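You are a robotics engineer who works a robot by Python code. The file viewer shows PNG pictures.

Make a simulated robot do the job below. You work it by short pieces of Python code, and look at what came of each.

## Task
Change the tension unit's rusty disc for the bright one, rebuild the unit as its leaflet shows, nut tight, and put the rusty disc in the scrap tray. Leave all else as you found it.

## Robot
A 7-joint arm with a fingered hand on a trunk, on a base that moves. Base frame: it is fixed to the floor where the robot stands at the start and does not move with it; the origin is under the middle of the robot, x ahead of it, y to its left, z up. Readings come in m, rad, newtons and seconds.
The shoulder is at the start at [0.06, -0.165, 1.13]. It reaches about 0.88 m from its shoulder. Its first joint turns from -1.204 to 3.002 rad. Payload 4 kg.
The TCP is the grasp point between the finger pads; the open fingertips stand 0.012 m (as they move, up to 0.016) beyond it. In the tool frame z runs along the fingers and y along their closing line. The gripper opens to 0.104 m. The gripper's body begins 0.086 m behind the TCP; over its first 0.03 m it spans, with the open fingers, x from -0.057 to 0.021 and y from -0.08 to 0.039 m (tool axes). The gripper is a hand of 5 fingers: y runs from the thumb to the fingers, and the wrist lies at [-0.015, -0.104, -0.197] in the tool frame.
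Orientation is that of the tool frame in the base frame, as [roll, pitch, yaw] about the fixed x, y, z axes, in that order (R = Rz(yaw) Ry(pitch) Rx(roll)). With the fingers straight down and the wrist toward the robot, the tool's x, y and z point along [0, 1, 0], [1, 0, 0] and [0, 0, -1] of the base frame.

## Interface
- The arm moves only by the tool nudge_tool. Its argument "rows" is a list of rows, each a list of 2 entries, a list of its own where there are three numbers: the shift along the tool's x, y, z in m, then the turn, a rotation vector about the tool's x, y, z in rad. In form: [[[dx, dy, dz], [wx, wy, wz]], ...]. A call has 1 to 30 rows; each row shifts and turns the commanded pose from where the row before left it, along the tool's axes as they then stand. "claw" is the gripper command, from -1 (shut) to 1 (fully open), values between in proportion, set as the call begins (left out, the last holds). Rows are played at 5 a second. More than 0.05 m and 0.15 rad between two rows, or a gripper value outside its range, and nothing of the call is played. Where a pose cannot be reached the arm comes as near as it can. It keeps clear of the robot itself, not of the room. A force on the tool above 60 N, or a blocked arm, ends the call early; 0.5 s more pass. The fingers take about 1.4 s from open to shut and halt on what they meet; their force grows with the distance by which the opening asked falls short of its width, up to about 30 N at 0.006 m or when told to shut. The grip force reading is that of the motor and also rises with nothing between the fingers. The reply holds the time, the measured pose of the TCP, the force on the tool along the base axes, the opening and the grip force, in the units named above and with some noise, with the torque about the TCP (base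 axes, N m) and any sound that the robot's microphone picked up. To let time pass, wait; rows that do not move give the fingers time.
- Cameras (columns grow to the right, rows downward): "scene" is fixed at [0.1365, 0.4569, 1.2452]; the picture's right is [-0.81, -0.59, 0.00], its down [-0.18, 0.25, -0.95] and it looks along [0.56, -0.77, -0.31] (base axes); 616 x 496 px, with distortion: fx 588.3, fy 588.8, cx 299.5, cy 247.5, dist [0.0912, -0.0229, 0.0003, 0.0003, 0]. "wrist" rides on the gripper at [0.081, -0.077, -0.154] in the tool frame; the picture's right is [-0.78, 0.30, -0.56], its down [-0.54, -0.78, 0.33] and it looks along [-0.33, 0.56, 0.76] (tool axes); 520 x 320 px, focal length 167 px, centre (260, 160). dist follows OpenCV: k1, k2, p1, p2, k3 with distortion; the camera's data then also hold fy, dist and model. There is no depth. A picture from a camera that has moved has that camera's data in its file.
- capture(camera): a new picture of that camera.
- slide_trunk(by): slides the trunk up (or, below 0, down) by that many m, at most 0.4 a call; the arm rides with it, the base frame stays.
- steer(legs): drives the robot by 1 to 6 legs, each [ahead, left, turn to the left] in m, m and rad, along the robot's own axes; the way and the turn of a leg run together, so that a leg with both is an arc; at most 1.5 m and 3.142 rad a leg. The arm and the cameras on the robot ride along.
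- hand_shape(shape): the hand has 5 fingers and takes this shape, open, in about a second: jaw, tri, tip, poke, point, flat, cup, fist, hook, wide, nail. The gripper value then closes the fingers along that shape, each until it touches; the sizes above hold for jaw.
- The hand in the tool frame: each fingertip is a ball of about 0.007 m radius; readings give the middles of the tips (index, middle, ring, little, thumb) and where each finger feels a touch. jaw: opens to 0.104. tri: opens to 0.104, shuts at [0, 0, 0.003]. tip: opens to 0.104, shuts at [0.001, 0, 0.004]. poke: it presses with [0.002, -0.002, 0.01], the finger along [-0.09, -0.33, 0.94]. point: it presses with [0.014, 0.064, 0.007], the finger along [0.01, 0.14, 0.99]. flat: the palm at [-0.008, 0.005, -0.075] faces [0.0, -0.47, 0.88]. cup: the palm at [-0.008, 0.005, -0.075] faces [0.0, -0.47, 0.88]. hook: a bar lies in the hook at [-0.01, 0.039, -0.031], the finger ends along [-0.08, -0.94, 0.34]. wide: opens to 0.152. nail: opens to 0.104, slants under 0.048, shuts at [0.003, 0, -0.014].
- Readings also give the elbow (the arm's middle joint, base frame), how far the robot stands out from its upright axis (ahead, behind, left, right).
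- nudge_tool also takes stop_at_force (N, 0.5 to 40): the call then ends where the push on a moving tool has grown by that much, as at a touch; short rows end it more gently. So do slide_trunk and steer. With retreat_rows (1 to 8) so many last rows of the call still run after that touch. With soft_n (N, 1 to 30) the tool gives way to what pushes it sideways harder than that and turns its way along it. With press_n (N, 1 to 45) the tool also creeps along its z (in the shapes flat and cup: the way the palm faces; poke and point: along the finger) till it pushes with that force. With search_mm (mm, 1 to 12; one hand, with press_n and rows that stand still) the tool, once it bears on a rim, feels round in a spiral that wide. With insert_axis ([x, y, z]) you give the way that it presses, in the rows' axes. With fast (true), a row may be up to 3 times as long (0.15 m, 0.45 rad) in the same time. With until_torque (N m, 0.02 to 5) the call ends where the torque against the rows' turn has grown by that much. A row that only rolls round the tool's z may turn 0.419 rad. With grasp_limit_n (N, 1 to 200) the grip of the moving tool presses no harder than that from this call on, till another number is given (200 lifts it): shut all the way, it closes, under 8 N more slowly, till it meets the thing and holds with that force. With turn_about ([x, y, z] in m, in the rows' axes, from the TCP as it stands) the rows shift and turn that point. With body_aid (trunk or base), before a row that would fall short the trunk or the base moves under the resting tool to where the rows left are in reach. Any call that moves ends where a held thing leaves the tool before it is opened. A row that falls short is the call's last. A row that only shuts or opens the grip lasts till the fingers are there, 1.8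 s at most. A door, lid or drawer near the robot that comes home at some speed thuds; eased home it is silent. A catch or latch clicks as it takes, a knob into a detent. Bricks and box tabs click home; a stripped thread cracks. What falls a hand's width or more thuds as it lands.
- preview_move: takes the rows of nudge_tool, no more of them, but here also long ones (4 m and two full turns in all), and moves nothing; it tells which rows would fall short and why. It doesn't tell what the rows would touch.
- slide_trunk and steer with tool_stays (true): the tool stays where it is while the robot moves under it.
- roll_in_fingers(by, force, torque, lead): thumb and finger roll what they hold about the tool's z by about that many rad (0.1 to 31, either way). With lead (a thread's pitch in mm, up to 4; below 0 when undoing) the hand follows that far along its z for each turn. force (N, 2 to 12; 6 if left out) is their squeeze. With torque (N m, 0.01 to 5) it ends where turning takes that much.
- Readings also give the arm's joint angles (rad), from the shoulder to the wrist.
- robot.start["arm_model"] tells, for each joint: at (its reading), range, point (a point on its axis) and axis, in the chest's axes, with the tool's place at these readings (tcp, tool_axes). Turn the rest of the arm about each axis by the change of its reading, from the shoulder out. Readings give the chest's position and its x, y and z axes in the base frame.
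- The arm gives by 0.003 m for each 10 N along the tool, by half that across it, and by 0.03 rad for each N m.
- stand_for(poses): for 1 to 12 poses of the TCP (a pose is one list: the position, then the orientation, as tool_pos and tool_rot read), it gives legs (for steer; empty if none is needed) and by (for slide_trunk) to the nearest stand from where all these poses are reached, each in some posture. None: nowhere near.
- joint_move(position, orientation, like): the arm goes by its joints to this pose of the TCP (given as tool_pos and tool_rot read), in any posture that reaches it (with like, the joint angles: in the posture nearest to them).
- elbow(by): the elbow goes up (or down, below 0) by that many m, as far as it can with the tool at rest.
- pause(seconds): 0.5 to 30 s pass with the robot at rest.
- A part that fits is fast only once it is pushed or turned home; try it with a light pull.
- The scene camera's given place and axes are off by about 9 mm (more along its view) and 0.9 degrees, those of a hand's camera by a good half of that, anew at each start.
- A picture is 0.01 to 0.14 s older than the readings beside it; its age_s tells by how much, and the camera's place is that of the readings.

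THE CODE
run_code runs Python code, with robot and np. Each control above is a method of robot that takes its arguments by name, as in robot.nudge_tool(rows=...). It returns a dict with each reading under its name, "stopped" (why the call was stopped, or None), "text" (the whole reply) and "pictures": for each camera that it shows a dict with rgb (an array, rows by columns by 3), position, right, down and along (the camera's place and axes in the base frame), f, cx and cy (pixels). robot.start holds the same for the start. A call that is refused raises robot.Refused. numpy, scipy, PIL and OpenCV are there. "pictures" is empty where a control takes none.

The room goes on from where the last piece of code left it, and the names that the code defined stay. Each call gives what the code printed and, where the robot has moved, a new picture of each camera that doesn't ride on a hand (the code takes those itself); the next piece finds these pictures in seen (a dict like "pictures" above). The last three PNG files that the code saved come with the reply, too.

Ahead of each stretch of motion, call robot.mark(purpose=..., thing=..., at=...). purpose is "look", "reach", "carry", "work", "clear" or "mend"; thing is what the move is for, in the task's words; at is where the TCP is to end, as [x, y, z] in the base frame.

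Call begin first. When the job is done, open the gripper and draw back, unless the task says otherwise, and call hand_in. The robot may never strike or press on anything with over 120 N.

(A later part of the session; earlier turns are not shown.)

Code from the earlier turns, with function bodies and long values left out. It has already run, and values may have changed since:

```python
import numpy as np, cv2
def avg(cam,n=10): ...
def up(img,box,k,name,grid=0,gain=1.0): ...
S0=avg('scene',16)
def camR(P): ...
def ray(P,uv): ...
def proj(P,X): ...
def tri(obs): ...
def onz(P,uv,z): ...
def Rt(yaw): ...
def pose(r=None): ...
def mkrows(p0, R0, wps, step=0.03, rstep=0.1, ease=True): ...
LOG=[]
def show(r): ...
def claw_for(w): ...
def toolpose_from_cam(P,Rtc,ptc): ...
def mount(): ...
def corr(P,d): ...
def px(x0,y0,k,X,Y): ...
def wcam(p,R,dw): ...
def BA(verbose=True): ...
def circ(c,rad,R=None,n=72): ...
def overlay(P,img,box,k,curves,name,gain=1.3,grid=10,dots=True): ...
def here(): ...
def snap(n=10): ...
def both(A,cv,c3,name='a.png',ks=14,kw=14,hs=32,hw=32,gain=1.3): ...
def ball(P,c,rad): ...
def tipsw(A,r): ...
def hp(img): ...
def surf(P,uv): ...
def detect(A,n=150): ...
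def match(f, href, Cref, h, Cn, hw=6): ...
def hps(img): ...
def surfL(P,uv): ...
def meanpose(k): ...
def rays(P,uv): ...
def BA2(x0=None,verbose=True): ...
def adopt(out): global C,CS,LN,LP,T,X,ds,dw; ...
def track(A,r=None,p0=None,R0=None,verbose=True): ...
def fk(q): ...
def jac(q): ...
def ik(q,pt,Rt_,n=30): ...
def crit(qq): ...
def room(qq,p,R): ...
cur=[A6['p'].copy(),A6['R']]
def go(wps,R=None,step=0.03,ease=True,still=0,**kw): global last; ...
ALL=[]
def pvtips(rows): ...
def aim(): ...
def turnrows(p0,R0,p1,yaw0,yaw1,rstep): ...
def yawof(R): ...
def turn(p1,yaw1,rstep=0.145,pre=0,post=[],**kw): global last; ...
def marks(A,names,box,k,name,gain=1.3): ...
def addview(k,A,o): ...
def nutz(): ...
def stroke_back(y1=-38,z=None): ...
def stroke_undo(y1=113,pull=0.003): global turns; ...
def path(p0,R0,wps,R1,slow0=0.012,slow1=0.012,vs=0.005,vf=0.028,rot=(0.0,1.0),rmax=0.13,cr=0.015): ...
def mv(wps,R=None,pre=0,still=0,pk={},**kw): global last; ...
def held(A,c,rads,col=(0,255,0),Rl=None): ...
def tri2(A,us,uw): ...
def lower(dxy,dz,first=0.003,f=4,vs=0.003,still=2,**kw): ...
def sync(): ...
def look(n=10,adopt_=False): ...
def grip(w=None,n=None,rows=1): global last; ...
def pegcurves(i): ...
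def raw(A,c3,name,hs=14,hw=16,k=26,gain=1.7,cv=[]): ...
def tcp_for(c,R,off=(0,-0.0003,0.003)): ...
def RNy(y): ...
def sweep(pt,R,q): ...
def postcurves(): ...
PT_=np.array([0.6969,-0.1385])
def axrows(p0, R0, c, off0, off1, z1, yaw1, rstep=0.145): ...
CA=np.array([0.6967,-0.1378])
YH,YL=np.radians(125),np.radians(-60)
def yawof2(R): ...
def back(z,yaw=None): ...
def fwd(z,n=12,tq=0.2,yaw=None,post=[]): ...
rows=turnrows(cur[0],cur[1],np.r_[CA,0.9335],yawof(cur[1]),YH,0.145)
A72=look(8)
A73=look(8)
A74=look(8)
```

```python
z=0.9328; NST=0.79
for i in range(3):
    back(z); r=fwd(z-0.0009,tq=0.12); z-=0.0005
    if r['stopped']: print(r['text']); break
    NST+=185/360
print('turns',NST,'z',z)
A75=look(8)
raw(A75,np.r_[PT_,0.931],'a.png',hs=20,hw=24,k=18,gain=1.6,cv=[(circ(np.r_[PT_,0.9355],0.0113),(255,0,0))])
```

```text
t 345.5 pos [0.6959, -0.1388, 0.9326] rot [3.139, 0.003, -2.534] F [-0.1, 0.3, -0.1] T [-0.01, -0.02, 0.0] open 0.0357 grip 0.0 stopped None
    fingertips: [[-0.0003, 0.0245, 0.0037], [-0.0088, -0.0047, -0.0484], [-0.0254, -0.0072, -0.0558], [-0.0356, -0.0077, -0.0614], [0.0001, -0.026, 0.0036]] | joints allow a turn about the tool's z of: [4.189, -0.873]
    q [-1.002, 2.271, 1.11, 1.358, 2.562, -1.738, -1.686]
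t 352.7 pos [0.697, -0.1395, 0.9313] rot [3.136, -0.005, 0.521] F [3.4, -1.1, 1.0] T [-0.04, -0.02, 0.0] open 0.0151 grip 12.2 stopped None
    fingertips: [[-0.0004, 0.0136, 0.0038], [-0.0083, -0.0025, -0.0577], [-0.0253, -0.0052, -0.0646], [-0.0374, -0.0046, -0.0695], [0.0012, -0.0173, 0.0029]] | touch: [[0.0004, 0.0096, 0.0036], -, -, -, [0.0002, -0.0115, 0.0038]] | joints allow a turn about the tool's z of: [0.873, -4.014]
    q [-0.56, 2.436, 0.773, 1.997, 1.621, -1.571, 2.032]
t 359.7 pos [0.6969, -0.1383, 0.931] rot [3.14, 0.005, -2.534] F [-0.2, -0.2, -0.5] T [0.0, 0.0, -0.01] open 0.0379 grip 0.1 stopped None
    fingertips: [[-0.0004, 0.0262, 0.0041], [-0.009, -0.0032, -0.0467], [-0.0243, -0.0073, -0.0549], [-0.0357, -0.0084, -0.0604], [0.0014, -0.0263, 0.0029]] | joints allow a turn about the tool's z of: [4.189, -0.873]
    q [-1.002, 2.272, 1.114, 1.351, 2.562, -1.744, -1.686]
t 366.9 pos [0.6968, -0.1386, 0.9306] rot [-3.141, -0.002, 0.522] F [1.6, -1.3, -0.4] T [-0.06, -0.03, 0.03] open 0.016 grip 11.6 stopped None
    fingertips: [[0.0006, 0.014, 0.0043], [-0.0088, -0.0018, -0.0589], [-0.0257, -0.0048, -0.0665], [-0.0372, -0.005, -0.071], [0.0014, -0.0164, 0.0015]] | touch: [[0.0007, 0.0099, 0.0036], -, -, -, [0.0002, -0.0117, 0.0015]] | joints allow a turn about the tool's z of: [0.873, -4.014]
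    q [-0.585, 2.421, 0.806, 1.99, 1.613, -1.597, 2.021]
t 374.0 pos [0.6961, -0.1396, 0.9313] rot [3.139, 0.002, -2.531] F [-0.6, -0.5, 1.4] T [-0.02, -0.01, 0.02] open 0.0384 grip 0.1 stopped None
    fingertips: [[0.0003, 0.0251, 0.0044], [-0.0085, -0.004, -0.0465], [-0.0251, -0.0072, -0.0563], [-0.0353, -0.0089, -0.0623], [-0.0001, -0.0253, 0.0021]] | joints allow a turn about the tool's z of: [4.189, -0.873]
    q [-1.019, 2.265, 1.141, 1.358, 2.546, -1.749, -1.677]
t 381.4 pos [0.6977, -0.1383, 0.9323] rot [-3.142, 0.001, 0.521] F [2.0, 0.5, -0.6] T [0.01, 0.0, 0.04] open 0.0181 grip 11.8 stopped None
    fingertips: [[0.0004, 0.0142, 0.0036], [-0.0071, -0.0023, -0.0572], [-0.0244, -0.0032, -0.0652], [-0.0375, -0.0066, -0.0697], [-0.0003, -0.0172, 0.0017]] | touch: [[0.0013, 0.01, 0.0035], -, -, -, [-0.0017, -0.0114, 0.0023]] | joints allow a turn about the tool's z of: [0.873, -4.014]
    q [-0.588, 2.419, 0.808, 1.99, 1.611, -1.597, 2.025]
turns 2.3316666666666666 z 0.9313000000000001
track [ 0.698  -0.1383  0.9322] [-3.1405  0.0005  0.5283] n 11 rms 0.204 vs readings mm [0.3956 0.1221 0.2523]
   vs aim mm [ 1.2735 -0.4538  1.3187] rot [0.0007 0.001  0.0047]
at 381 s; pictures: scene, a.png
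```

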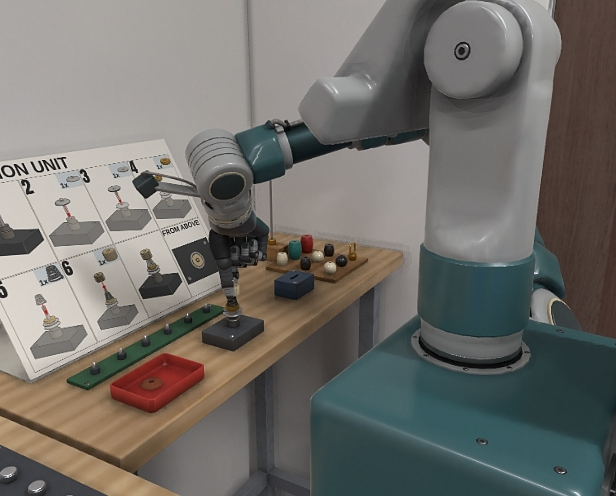

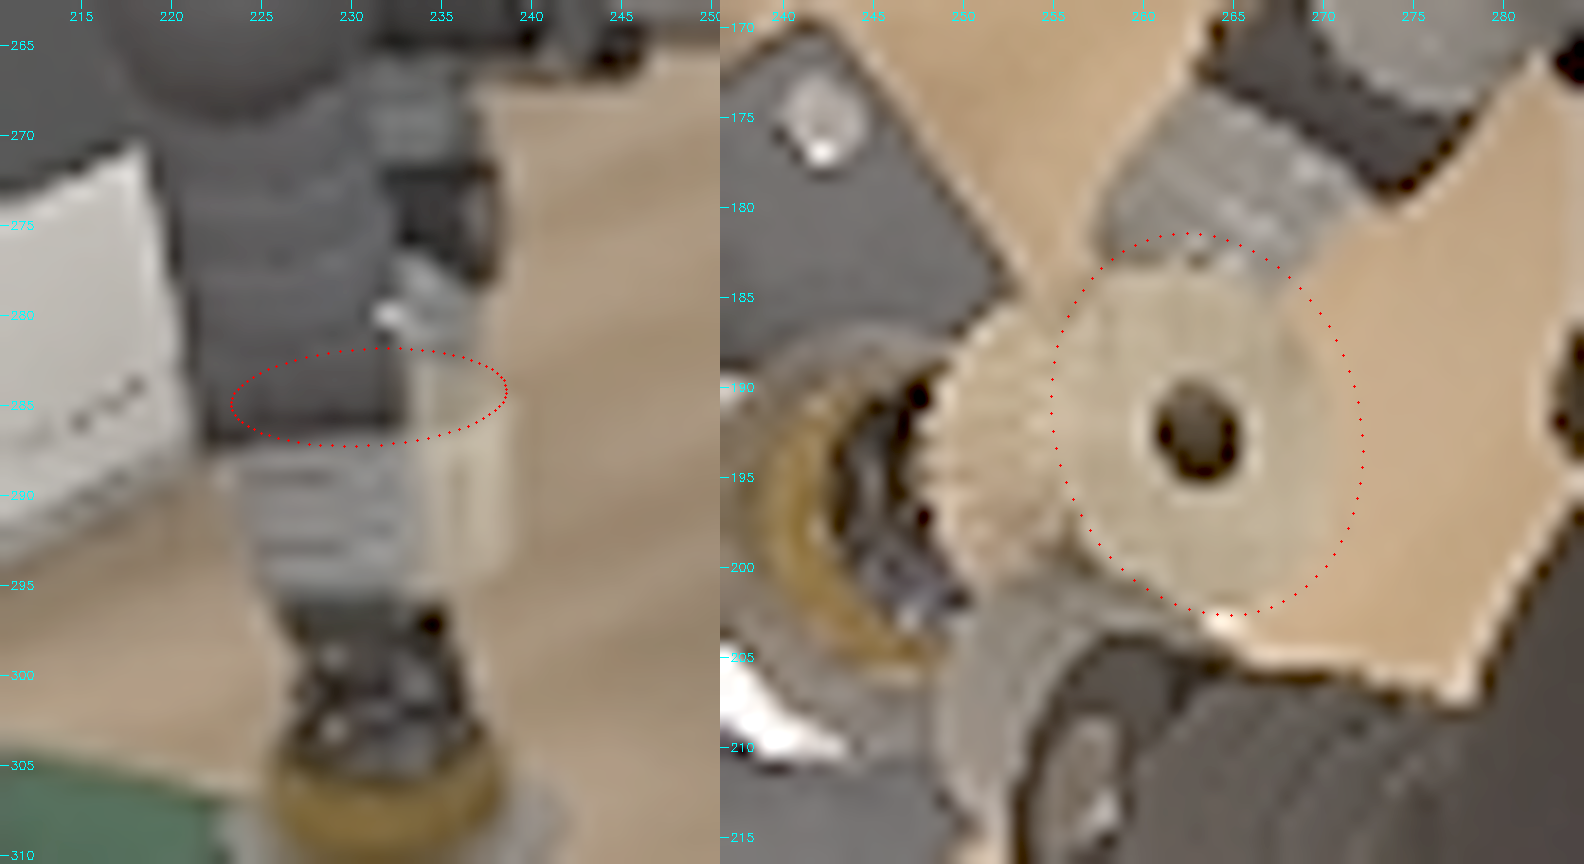

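```python
for i in range(3):
    back(z); r=fwd(z-0.0009,n=14,tq=0.12); z-=0.0005
    if r['stopped']: print(r['text']); break
    NST+=185/360
print('turns',NST,'z',z)
A76=look(8)
raw(A76,np.r_[PT_,0.931],'a.png',hs=20,hw=24,k=18,gain=1.6,cv=[(circ(np.r_[PT_,0.934],0.0113),(255,0,0))])
```

```text
t 388.8 pos [0.6972, -0.1398, 0.9327] rot [3.135, -0.004, -2.531] F [0.6, 0.6, 0.6] T [0.02, 0.02, 0.01] open 0.0349 grip 0.1 stopped None
    fingertips: [[-0.0005, 0.0248, 0.0041], [-0.0085, -0.0049, -0.0478], [-0.0252, -0.0068, -0.0544], [-0.0352, -0.008, -0.0618], [0.0001, -0.0263, 0.0029]] | joints allow a turn about the tool's z of: [4.189, -0.873]
    q [-1.018, 2.271, 1.131, 1.347, 2.553, -1.754, -1.682]
t 395.9 pos [0.6956, -0.1397, 0.9318] rot [-3.138, 0.0, 0.521] F [2.7, 1.6, -0.2] T [0.0, -0.01, 0.0] open 0.0185 grip 14.2 stopped None
    fingertips: [[0.0001, 0.0146, 0.0039], [-0.008, -0.0024, -0.0593], [-0.0249, -0.0035, -0.0655], [-0.0369, -0.0049, -0.0701], [0.001, -0.0153, 0.0027]] | touch: [[0.0008, 0.0097, 0.0044], -, -, -, [0.0005, -0.0106, 0.003]] | joints allow a turn about the tool's z of: [0.873, -4.014]
    q [-0.588, 2.417, 0.806, 1.991, 1.611, -1.597, 2.023]
t 403.0 pos [0.6966, -0.1399, 0.9322] rot [3.134, -0.001, -2.527] F [-0.1, -0.1, 0.4] T [0.02, 0.0, 0.0] open 0.037 grip 0.0 stopped None
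    fingertips: [[0.0, 0.025, 0.0039], [-0.0095, -0.0047, -0.0466], [-0.0253, -0.0069, -0.055], [-0.0354, -0.0081, -0.0608], [0.0, -0.0265, 0.0031]] | joints allow a turn about the tool's z of: [4.189, -0.873]
    q [-1.019, 2.271, 1.14, 1.346, 2.553, -1.758, -1.681]
t 409.8 pos [0.6977, -0.1389, 0.9331] rot [-3.136, -0.004, 0.525] F [-2.0, 1.9, -0.6] T [-0.02, 0.01, 0.0] open 0.0163 grip 13.8 stopped None
    fingertips: [[0.0022, 0.0145, 0.0049], [-0.0083, -0.0032, -0.0588], [-0.0245, -0.0046, -0.0656], [-0.0364, -0.0054, -0.0698], [-0.0002, -0.016, 0.0025]] | touch: [[0.0017, 0.0112, 0.0044], -, -, -, [0.0001, -0.0108, 0.0025]] | joints allow a turn about the tool's z of: [0.873, -4.014]
    q [-0.579, 2.421, 0.794, 1.99, 1.616, -1.583, 2.018]
t 417.1 pos [0.6979, -0.139, 0.9331] rot [3.137, 0.002, -2.531] F [0.4, 0.2, -0.4] T [-0.01, 0.03, -0.01] open 0.0354 grip 0.1 stopped None
    fingertips: [[-0.0002, 0.0248, 0.0042], [-0.0075, -0.0034, -0.0468], [-0.0251, -0.0061, -0.0545], [-0.0363, -0.0102, -0.0625], [-0.0005, -0.026, 0.0026]] | joints allow a turn about the tool's z of: [4.189, -0.873]
    q [-1.009, 2.274, 1.124, 1.347, 2.559, -1.751, -1.682]
t 424.0 pos [0.6981, -0.139, 0.9326] rot [3.142, -0.003, 0.522] F [-0.2, 1.7, -0.2] T [0.0, -0.02, 0.04] open 0.0161 grip 14.1 stopped None
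    fingertips: [[0.0001, 0.015, 0.0038], [-0.0082, -0.002, -0.0589], [-0.0254, -0.0038, -0.0653], [-0.0373, -0.0049, -0.0707], [0.0, -0.0153, 0.0042]] | touch: [[0.0, 0.0101, 0.0038], -, -, -, [0.0001, -0.0112, 0.0026]] | joints allow a turn about the tool's z of: [0.873, -4.014]
    q [-0.59, 2.417, 0.806, 1.995, 1.604, -1.593, 2.028]
turns 3.873333333333333 z 0.9298000000000003
track [ 0.6977 -0.1387  0.9317] [ 3.1405 -0.0031  0.5305] n 10 rms 0.184 vs readings mm [-0.0675  0.5341  0.1222]
   vs aim mm [ 0.9833 -0.94    2.2568] rot [ 0.0006 -0.0032  0.0069]
at 424 s; pictures: scene, a.png
```

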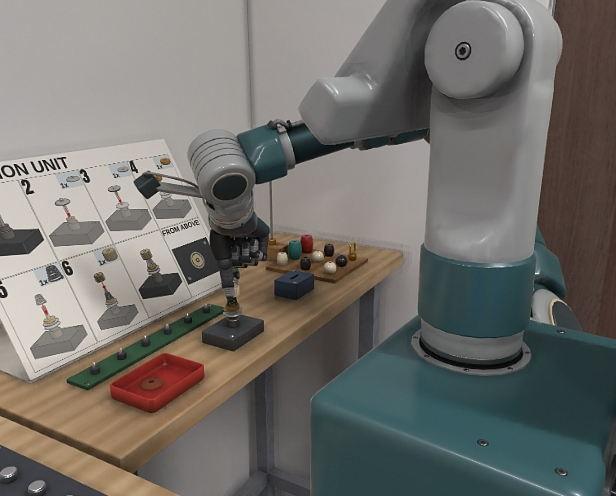

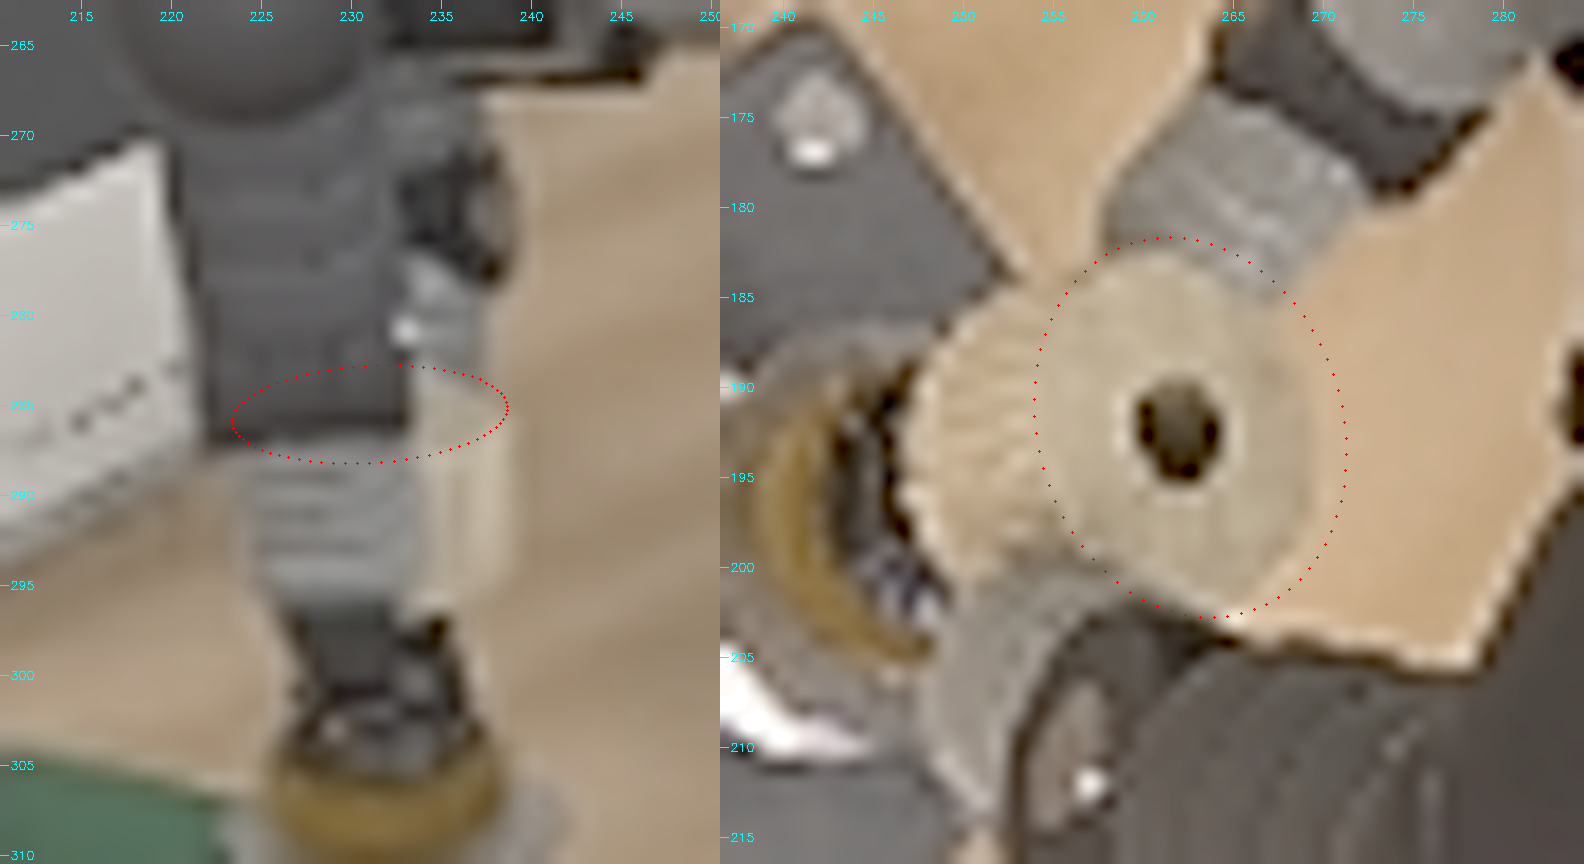

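```python
for r_ in LOG[:14]:
    t=r_['text'].split('\n')
    print(r_['time_s'],r_['tool_rot'],r_['force'],r_['torque'],r_['opening'],r_['grasp_force'],r_['stopped'],[l for l in t if not any(l.startswith(k) for k in ('time_s','tool_','force','torque','opening','grasp_force','shape','fingertips','touch','joint','elbow','trunk','robot x','stands','chest'))])
old=cur[0].copy(); sync(); print(cur[0]-old, np.degrees(yawof(cur[1])))
```

```text
6.0 [-3.14, -0.001, 2.269] [-0.2, 1.1, 0.1] [0.05, 0.02, -0.01] 0.0487 0.1 None []
7.5 [-3.14, -0.001, 2.269] [-0.1, -0.4, 1.0] [0.0, 0.01, -0.02] 0.0424 0.1 None []
8.5 [-3.14, -0.001, 2.269] [1.0, 0.4, 0.2] [-0.02, 0.02, 0.01] 0.0325 0.0 None []
17.0 [3.14, -0.005, 2.268] [1.1, 0.2, -0.1] [-0.04, 0.01, 0.01] 0.027 0.1 None []
87.7 [-3.14, -0.001, 0.875] [0.6, 0.0, 0.4] [-0.01, -0.02, -0.01] 0.037 0.1 None []
94.5 [3.139, 0.0, -2.702] [-3.0, 2.4, -1.8] [0.04, -0.01, -0.03] 0.0165 12.5 None ['mean force: [-2.73, 1.32, -1.96]']
100.8 [-3.14, -0.001, 0.91] [-0.4, -0.9, -0.1] [0.0, 0.0, -0.01] 0.0377 0.1 None []
107.4 [3.138, 0.004, -2.744] [-0.1, -1.2, -2.3] [-0.01, 0.01, -0.03] 0.0176 11.9 None ['mean force: [-0.31, -1.55, -2.45]']
113.6 [-3.139, 0.003, 0.91] [-0.2, -0.8, -0.1] [0.0, -0.02, 0.0] 0.0352 0.1 None []
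120.0 [3.136, 0.0, -2.739] [-1.5, -1.1, -1.4] [0.01, 0.04, -0.03] 0.0174 12.3 None ['mean force: [-1.5, -1.32, -1.3]']
126.2 [3.138, -0.001, 0.909] [-0.2, 0.1, 0.4] [0.01, 0.02, 0.03] 0.0352 0.1 None []
132.6 [3.135, -0.003, -2.739] [1.1, -0.6, -0.2] [0.0, -0.03, -0.03] 0.0167 11.8 None ['mean force: [0.25, -0.27, -0.97]']
138.9 [3.14, -0.002, 0.909] [-0.6, 0.1, -0.3] [-0.01, 0.0, 0.04] 0.0345 0.1 None []
145.3 [3.137, 0.002, -2.739] [-1.2, -1.9, -1.2] [0.01, -0.01, -0.03] 0.0175 11.6 None ['mean force: [-1.16, -2.65, -1.68]']
aim [ 0.6969 -0.1381  0.932 ] [3.1415 0.     0.5234]
[ 0.0002 -0.0003  0.0026] -60.01101197491102
at 424 s; pictures: scene
```

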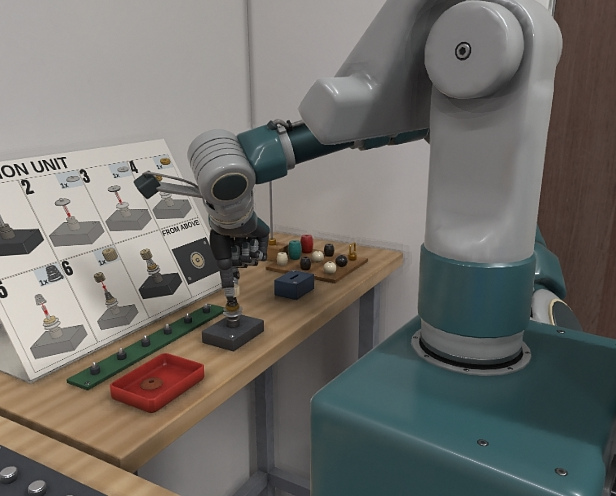

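```python
z=0.9303
back(z); r=fwd(z-0.0006,n=16,tq=0.15)
print(r['text'])
print('yaw',np.degrees(yawof(cur[1])))
A77=look(8)
raw(A77,np.r_[PT_,0.931],'a.png',hs=20,hw=24,k=18,gain=1.6,cv=[(circ(np.r_[PT_,0.9335],0.0113),(255,0,0))])
```

```text
t 431.3 pos [0.697, -0.1405, 0.9311] rot [3.134, 0.004, -2.531] F [0.9, -0.1, -0.1] T [0.02, 0.01, -0.02] open 0.0348 grip 0.1 stopped None
    fingertips: [[-0.0001, 0.0251, 0.0037], [-0.0092, -0.0039, -0.0475], [-0.0242, -0.0066, -0.0553], [-0.0363, -0.0088, -0.0613], [0.0003, -0.0256, 0.0035]] | joints allow a turn about the tool's z of: [4.189, -0.873]
    q [-0.991, 2.276, 1.084, 1.351, 2.574, -1.737, -1.705]
t 439.3 pos [0.6981, -0.139, 0.9288] rot [-3.141, -0.004, 0.75] F [0.9, 1.1, -0.2] T [-0.02, -0.01, 0.13] open 0.0148 grip 16.1 stopped stopped in row 27: the torque grew by the amount asked; the commanded pose is now the measured one
    fingertips: [[0.0004, 0.0136, 0.0042], [-0.009, -0.0016, -0.0593], [-0.0251, -0.004, -0.0654], [-0.036, -0.0061, -0.0714], [-0.0023, -0.0162, 0.0026]] | touch: [[0.0, 0.0101, 0.0042], -, -, -, [-0.0006, -0.0126, 0.0031]] | joints allow a turn about the tool's z of: [1.222, -3.84] | stopped in row 27: the torque grew by the amount asked; the commanded pose is now the measured one
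    q [-0.515, 2.375, 0.737, 2.054, 1.557, -1.445, 1.84]
aim [ 0.6976 -0.1376  0.93  ] [ 3.1387 -0.003   0.7481]
time_s: 439.3
tool_pos: [0.6981, -0.139, 0.9288]
tool_rot: [-3.141, -0.004, 0.75]
force: [0.9, 1.1, -0.2]
torque: [-0.02, -0.01, 0.13]
opening: 0.0148
grasp_force: 16.1
shape: tip
fingertips: [[0.0004, 0.0136, 0.0042], [-0.009, -0.0016, -0.0593], [-0.0251, -0.004, -0.0654], [-0.036, -0.0061, -0.0714], [-0.0023, -0.0162, 0.0026]]
touch: [[0.0, 0.0101, 0.0042], -, -, -, [-0.0006, -0.0126, 0.0031]]
joint angles: [-0.515, 2.375, 0.737, 2.054, 1.557, -1.445, 1.84]
elbow: [0.4001, -0.3028, 1.1978]
joints allow a turn about the tool's z of: [1.222, -3.84]
trunk travel left (down, up): [-0.479, 0.431]
robot x, y, heading: [0.2033, 0.0867, 0.0]
stands out: [0.535, 0.24, 0.24, 0.473]
chest position: [0.2071, 0.0869, 0.9841]
chest axes: [[1.0, -0.0005, -0.0023], [0.0005, 1.0, 0.0027], [0.0023, -0.0027, 1.0]]
stopped in row 27: the torque grew by the amount asked; the commanded pose is now the measured one
yaw -47.13963737556097
track [ 0.6976 -0.1384  0.9301] [-3.1413 -0.0045  0.7496] n 14 rms 0.185 vs readings mm [-0.9352  0.2811  1.3516]
   vs aim mm [ 0.0315 -0.8211  0.11  ] rot [0.0034 0.001  0.0015]
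at 439 s; pictures: scene, a.png
```

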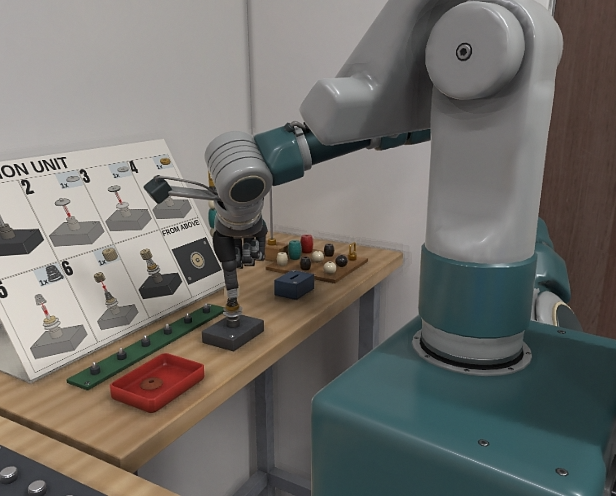

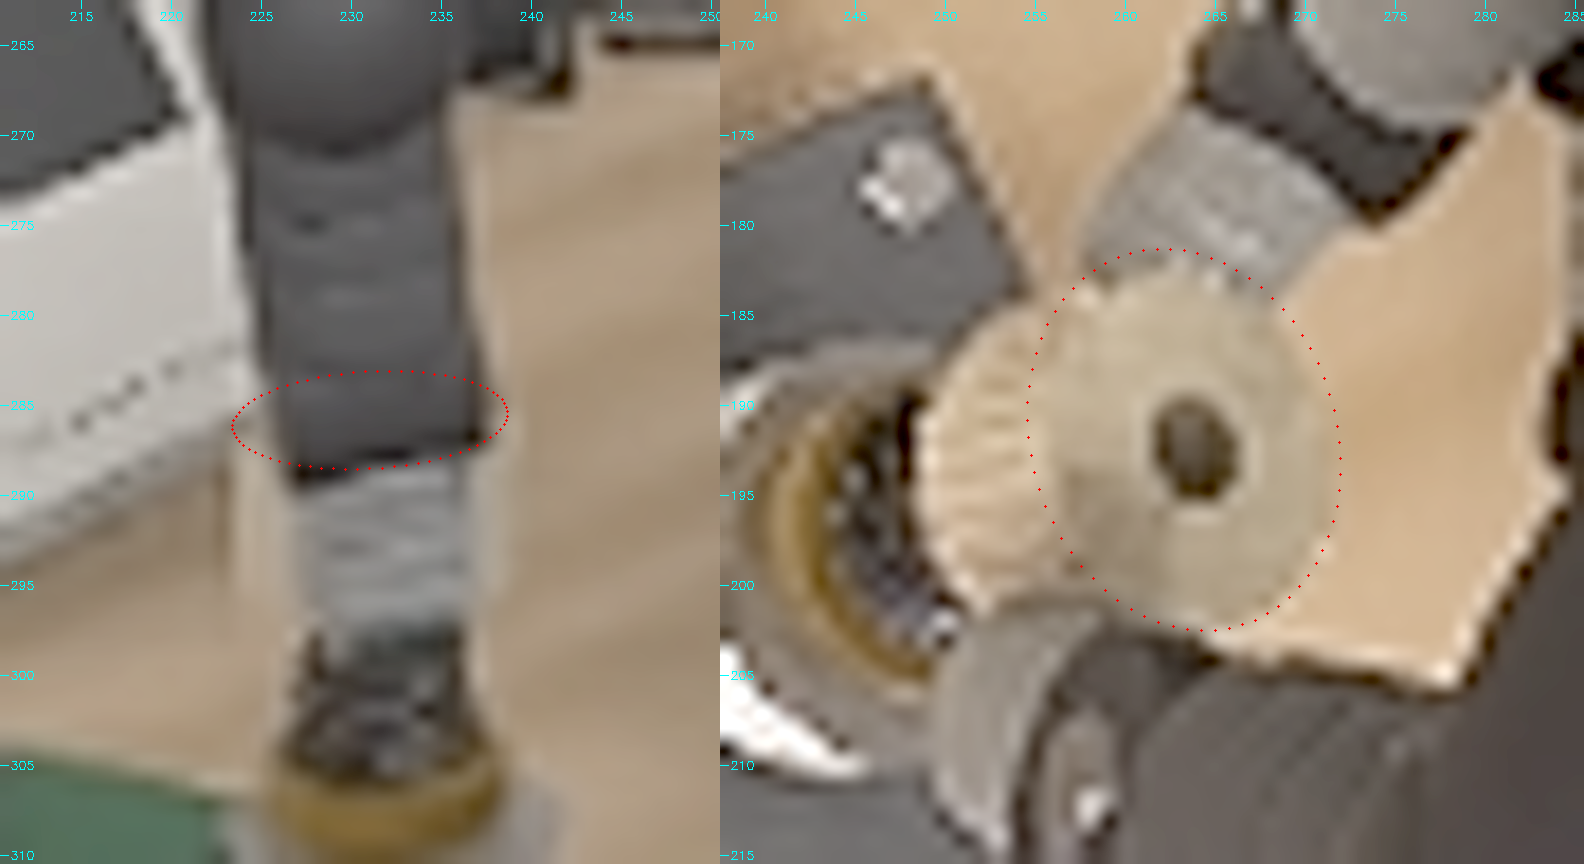

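```python
robot.mark(purpose='work',thing='nut',at=cur[0].tolist())
y0=np.degrees(yawof(cur[1]))
r=robot.nudge_tool(rows=[[[0,0,0],[0,0,0.025]]]*8,until_torque=0.09); last=r; LOG.append(r); show(r); print(r['text'])
sync(); print('turned',y0-np.degrees(yawof(cur[1])))
A78=look(8)
raw(A78,np.r_[PT_,0.931],'a.png',hs=20,hw=24,k=18,gain=1.6,cv=[])
raw(A77,np.r_[PT_,0.931],'b.png',hs=20,hw=24,k=18,gain=1.6,cv=[])
```

```text
t 442.2 pos [0.6979, -0.1385, 0.9287] rot [-3.14, -0.007, 0.562] F [-1.9, -0.8, 1.3] T [-0.01, -0.03, 0.21] open 0.0138 grip 16.4 stopped None
    fingertips: [[-0.0008, 0.0146, 0.004], [-0.0088, -0.0029, -0.0582], [-0.0251, -0.004, -0.0654], [-0.036, -0.0061, -0.0714], [-0.0009, -0.0168, 0.0028]] | touch: [[-0.0002, 0.0114, 0.0041], -, -, -, [0.0002, -0.0107, 0.0028]] | joints allow a turn about the tool's z of: [0.873, -4.014]
time_s: 442.2
tool_pos: [0.6979, -0.1385, 0.9287]
tool_rot: [-3.14, -0.007, 0.562]
force: [-1.9, -0.8, 1.3]
torque: [-0.01, -0.03, 0.21]
opening: 0.0138
grasp_force: 16.4
shape: tip
fingertips: [[-0.0008, 0.0146, 0.004], [-0.0088, -0.0029, -0.0582], [-0.0251, -0.004, -0.0654], [-0.036, -0.0061, -0.0714], [-0.0009, -0.0168, 0.0028]]
touch: [[-0.0002, 0.0114, 0.0041], -, -, -, [0.0002, -0.0107, 0.0028]]
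joint angles: [-0.572, 2.419, 0.782, 2.005, 1.602, -1.553, 2.002]
elbow: [0.4217, -0.2912, 1.1996]
joints allow a turn about the tool's z of: [0.873, -4.014]
trunk travel left (down, up): [-0.479, 0.431]
robot x, y, heading: [0.2033, 0.0868, 0.0]
stands out: [0.532, 0.24, 0.24, 0.461]
chest position: [0.2073, 0.0868, 0.9849]
chest axes: [[1.0, -0.0002, -0.0017], [0.0002, 1.0, 0.0027], [0.0017, -0.0027, 1.0]]
aim [ 0.6978 -0.1377  0.93  ] [ 3.1392 -0.0035  0.5484]
turned 11.43850203557679
track [ 0.6977 -0.1374  0.9296] [-3.1397 -0.0066  0.5674] n 12 rms 0.252 vs readings mm [-0.3834  0.9093  0.5815]
   vs aim mm [-0.0915  0.255  -0.4216] rot [ 0.0053 -0.0003  0.019 ]
at 442 s; pictures: scene, a.png, b.png
```

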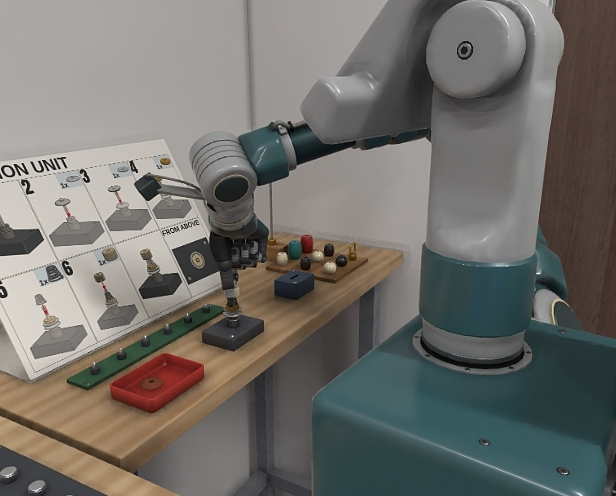

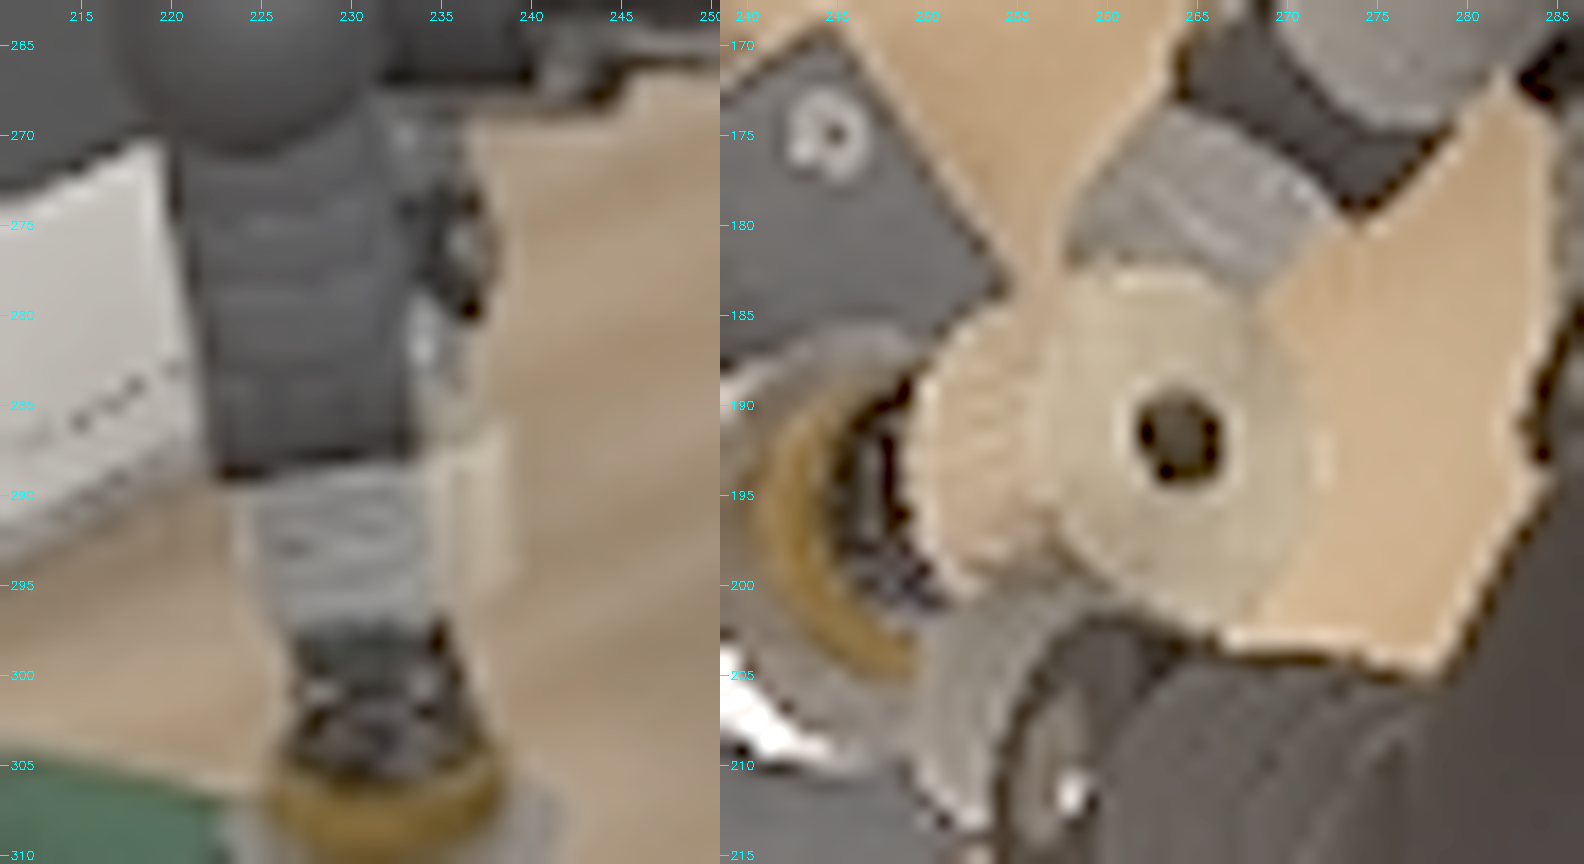

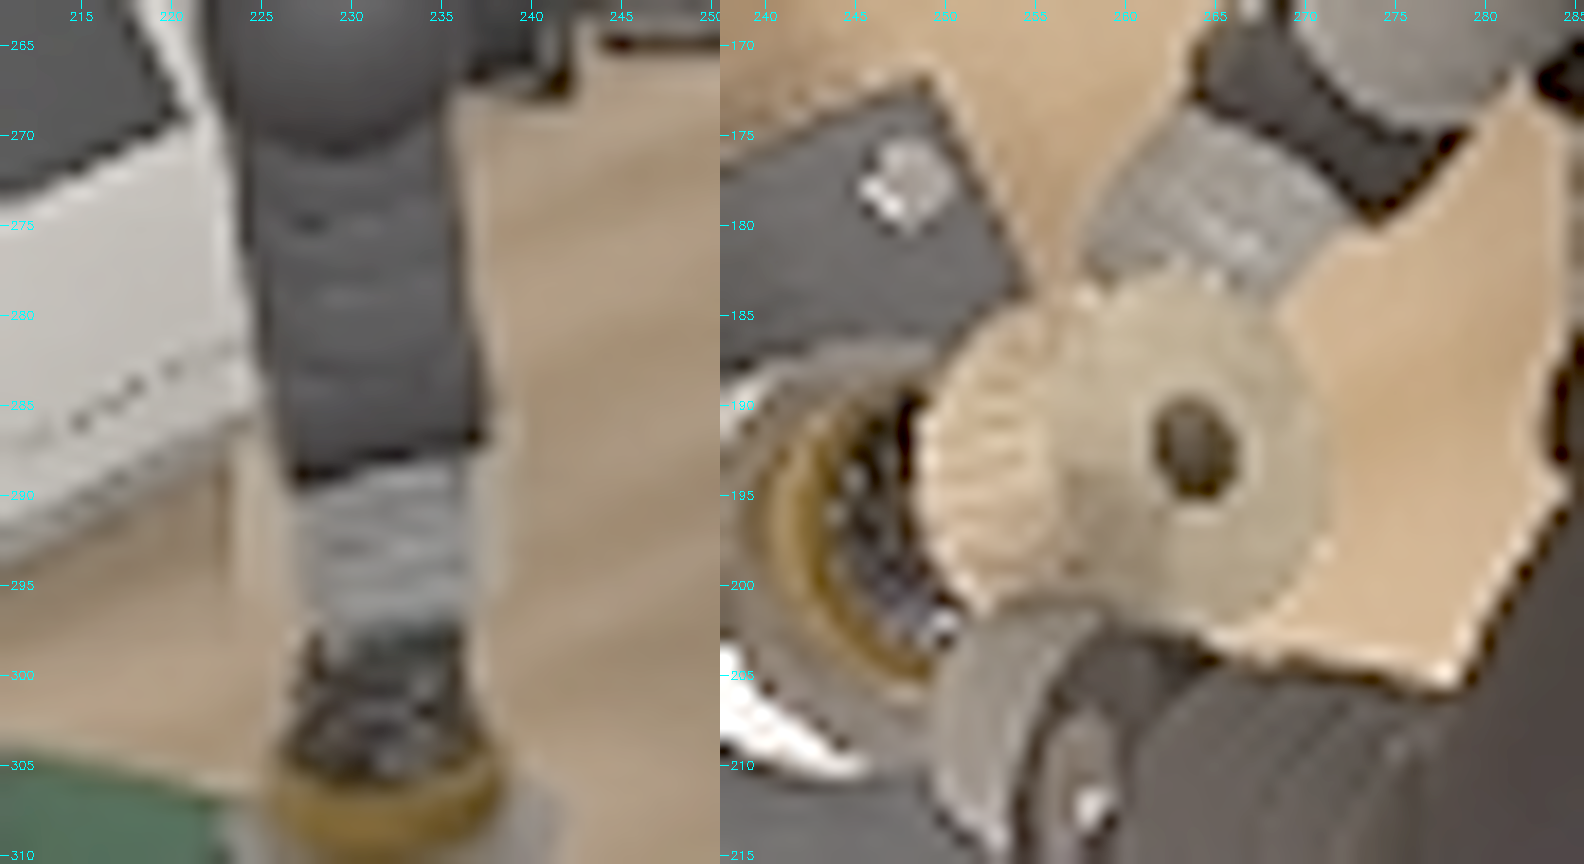

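```python
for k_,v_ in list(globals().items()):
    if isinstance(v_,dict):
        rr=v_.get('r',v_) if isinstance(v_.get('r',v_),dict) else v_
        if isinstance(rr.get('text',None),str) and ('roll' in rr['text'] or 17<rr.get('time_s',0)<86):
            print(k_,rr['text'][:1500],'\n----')
for A_ in ALL:
    rr=A_.get('r')
    if rr and 17<rr['time_s']<86: print(rr['text'][:1500])
import linecache
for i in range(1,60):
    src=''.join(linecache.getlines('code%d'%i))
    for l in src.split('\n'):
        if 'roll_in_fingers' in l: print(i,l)
```

```text
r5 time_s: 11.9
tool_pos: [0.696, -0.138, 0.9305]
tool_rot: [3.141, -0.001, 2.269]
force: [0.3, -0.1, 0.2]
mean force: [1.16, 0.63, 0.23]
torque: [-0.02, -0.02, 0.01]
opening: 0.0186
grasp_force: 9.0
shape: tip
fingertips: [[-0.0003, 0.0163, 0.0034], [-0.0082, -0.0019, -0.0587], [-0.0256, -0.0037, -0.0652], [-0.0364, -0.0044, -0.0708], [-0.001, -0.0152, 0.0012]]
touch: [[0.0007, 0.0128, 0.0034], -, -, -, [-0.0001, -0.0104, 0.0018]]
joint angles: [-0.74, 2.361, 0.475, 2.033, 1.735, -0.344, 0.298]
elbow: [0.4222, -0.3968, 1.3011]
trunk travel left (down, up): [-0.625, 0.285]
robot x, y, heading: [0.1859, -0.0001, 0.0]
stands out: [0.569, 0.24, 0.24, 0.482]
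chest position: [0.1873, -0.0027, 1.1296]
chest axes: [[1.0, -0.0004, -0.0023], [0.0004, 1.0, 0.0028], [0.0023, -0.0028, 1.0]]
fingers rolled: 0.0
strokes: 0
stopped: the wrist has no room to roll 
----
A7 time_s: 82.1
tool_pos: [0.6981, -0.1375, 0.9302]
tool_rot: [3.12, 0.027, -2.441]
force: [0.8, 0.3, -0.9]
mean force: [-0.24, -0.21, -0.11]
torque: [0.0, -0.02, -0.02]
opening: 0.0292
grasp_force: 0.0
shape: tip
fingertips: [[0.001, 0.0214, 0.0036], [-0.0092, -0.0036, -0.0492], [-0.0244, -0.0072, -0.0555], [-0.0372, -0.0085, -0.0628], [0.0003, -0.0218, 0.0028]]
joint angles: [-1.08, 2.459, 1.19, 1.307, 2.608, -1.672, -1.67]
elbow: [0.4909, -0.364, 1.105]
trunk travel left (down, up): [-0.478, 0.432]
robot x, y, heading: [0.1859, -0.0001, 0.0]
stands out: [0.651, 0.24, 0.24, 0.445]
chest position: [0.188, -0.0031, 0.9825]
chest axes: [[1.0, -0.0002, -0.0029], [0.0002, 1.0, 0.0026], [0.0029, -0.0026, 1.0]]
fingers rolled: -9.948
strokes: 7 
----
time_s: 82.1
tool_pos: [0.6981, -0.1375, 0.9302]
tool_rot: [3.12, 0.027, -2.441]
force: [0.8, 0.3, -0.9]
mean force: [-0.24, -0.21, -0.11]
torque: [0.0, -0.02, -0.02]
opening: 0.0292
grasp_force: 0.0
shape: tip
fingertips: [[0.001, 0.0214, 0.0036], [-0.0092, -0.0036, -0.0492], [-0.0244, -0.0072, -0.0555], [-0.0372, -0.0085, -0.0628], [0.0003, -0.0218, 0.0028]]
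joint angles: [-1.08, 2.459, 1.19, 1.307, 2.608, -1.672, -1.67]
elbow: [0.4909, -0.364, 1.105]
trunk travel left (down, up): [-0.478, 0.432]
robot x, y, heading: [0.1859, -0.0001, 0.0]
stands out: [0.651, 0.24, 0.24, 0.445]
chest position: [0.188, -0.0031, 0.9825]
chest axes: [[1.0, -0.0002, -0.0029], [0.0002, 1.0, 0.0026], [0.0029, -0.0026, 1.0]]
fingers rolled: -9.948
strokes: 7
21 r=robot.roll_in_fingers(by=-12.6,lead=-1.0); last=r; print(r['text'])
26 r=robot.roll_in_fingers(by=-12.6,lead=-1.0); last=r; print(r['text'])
at 442 s; pictures: none, as the robot has not moved
```

```python
p0=cur[0].copy()
wps=[np.r_[p0[:2],0.975],np.array([0.60,-0.15,1.06])]
Rend=Rt(np.radians(-20))
rows=path(cur[0],cur[1],wps,Rend)
print(len(rows)); print(np.round(np.array(rows).reshape(-1,6),4))
pv=robot.preview_move(rows=rows); print(pv['text'][:300])
if pv['text'].startswith('every row'):
    robot.mark(purpose='clear',thing='nut',at=wps[-1].tolist())
    r=mv(wps,R=Rend,pre=1,claw=claw_for(0.07))
    print(r['text'])
```

```text
14
[[ 0.      0.     -0.0047  0.0001 -0.     -0.01  ]
 [ 0.      0.     -0.0047  0.0001 -0.     -0.0114]
 [ 0.      0.     -0.005   0.0001 -0.0001 -0.0137]
 [-0.0005 -0.0003 -0.0083  0.0001 -0.0001 -0.0257]
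 [-0.0024 -0.0013 -0.0143  0.0003 -0.0002 -0.0533]
 [-0.0109 -0.0065 -0.0202  0.0005 -0.0004 -0.1051]
 [-0.0145 -0.0109 -0.0175  0.0006 -0.0005 -0.122 ]
 [-0.0138 -0.0133 -0.0166  0.0006 -0.0005 -0.122 ]
 [-0.0112 -0.0137 -0.0153  0.0005 -0.0004 -0.1009]
 [-0.0058 -0.0087 -0.009   0.0003 -0.0002 -0.0501]
 [-0.003  -0.0051 -0.0052  0.0001 -0.0001 -0.0243]
 [-0.0018 -0.0033 -0.0032  0.0001 -0.0001 -0.0134]
 [-0.0017 -0.0031 -0.0031  0.0001 -0.     -0.0114]
 [-0.0017 -0.0031 -0.0031  0.0001 -0.     -0.01  ]]
every row is in reach
fingertips at the last pose, as now bent (base frame): [[0.614, -0.156, 1.056], [0.595, -0.159, 1.118], [0.588, -0.173, 1.125], [0.582, -0.184, 1.131], [0.585, -0.146, 1.057]]
rows 15 t 446.8 pos [0.5992, -0.1492, 1.0587] rot [-3.138, -0.003, 1.216] F [0.5, 0.0, -0.8] T [-0.02, -0.05, 0.0] open 0.0742 grip 0.0 stopped None
    fingertips: [[0.0003, 0.0422, 0.0037], [-0.009, -0.0033, -0.047], [-0.0249, -0.0069, -0.0562], [-0.0373, -0.0081, -0.0619], [0.0001, -0.0432, 0.0028]] | joints allow a turn about the tool's z of: [1.396, -2.793]
time_s: 446.8
tool_pos: [0.5992, -0.1492, 1.0587]
tool_rot: [-3.138, -0.003, 1.216]
force: [0.5, 0.0, -0.8]
torque: [-0.02, -0.05, 0.0]
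opening: 0.0742
grasp_force: 0.0
shape: tip
fingertips: [[0.0003, 0.0422, 0.0037], [-0.009, -0.0033, -0.047], [-0.0249, -0.0069, -0.0562], [-0.0373, -0.0081, -0.0619], [0.0001, -0.0432, 0.0028]]
joint angles: [-0.197, 2.072, 0.972, 2.107, 1.782, -1.646, 1.203]
elbow: [0.3111, -0.3664, 1.1572]
joints allow a turn about the tool's z of: [1.396, -2.793]
trunk travel left (down, up): [-0.479, 0.431]
robot x, y, heading: [0.2034, 0.0868, 0.0]
stands out: [0.451, 0.24, 0.24, 0.536]
chest position: [0.2066, 0.086, 0.9837]
chest axes: [[1.0, -0.0002, -0.001], [0.0002, 1.0, 0.0032], [0.001, -0.0032, 1.0]]
at 447 s; pictures: scene
```

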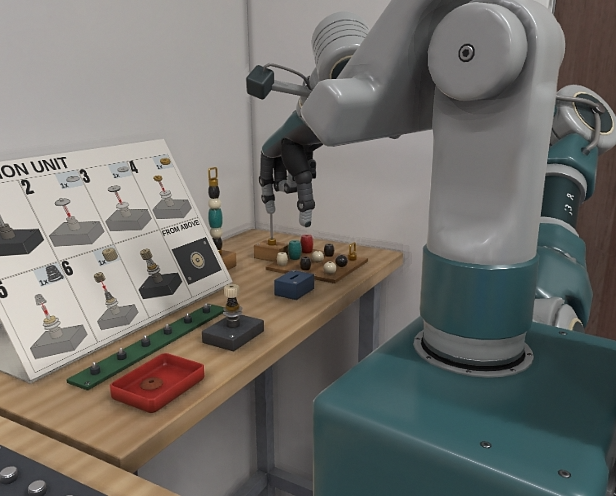

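```python
from PIL import Image
Sf=np.mean([robot.capture(camera='scene')['pictures']['scene']['rgb'].astype(float) for _ in range(12)],0)
Wf=np.mean([robot.capture(camera='wrist')['pictures']['wrist']['rgb'].astype(float) for _ in range(8)],0)
S0a=np.array(S0['rgb'] if isinstance(S0,dict) else S0).astype(float)
def crop(I,b,k,g=1.4): return np.array(Image.fromarray(np.clip(I[b[1]:b[3],b[0]:b[2]]*g,0,255).astype(np.uint8)).resize(((b[2]-b[0])*k,(b[3]-b[1])*k),Image.BICUBIC))
b=(212,276,252,336)
Image.fromarray(np.hstack([crop(S0a,b,14),crop(Sf,b,14),crop(Sf,(130,243,170,303),14)])).save('a.png')
b=(0,130,400,430)
Image.fromarray(np.hstack([crop(S0a,b,2,1.2),crop(Sf,b,2,1.2)])).save('b.png')
Image.fromarray(crop(Wf,(0,0,520,320),3,1.1)).save('c.png')
```

```text
at 447 s; pictures: a.png, b.png, c.png
```

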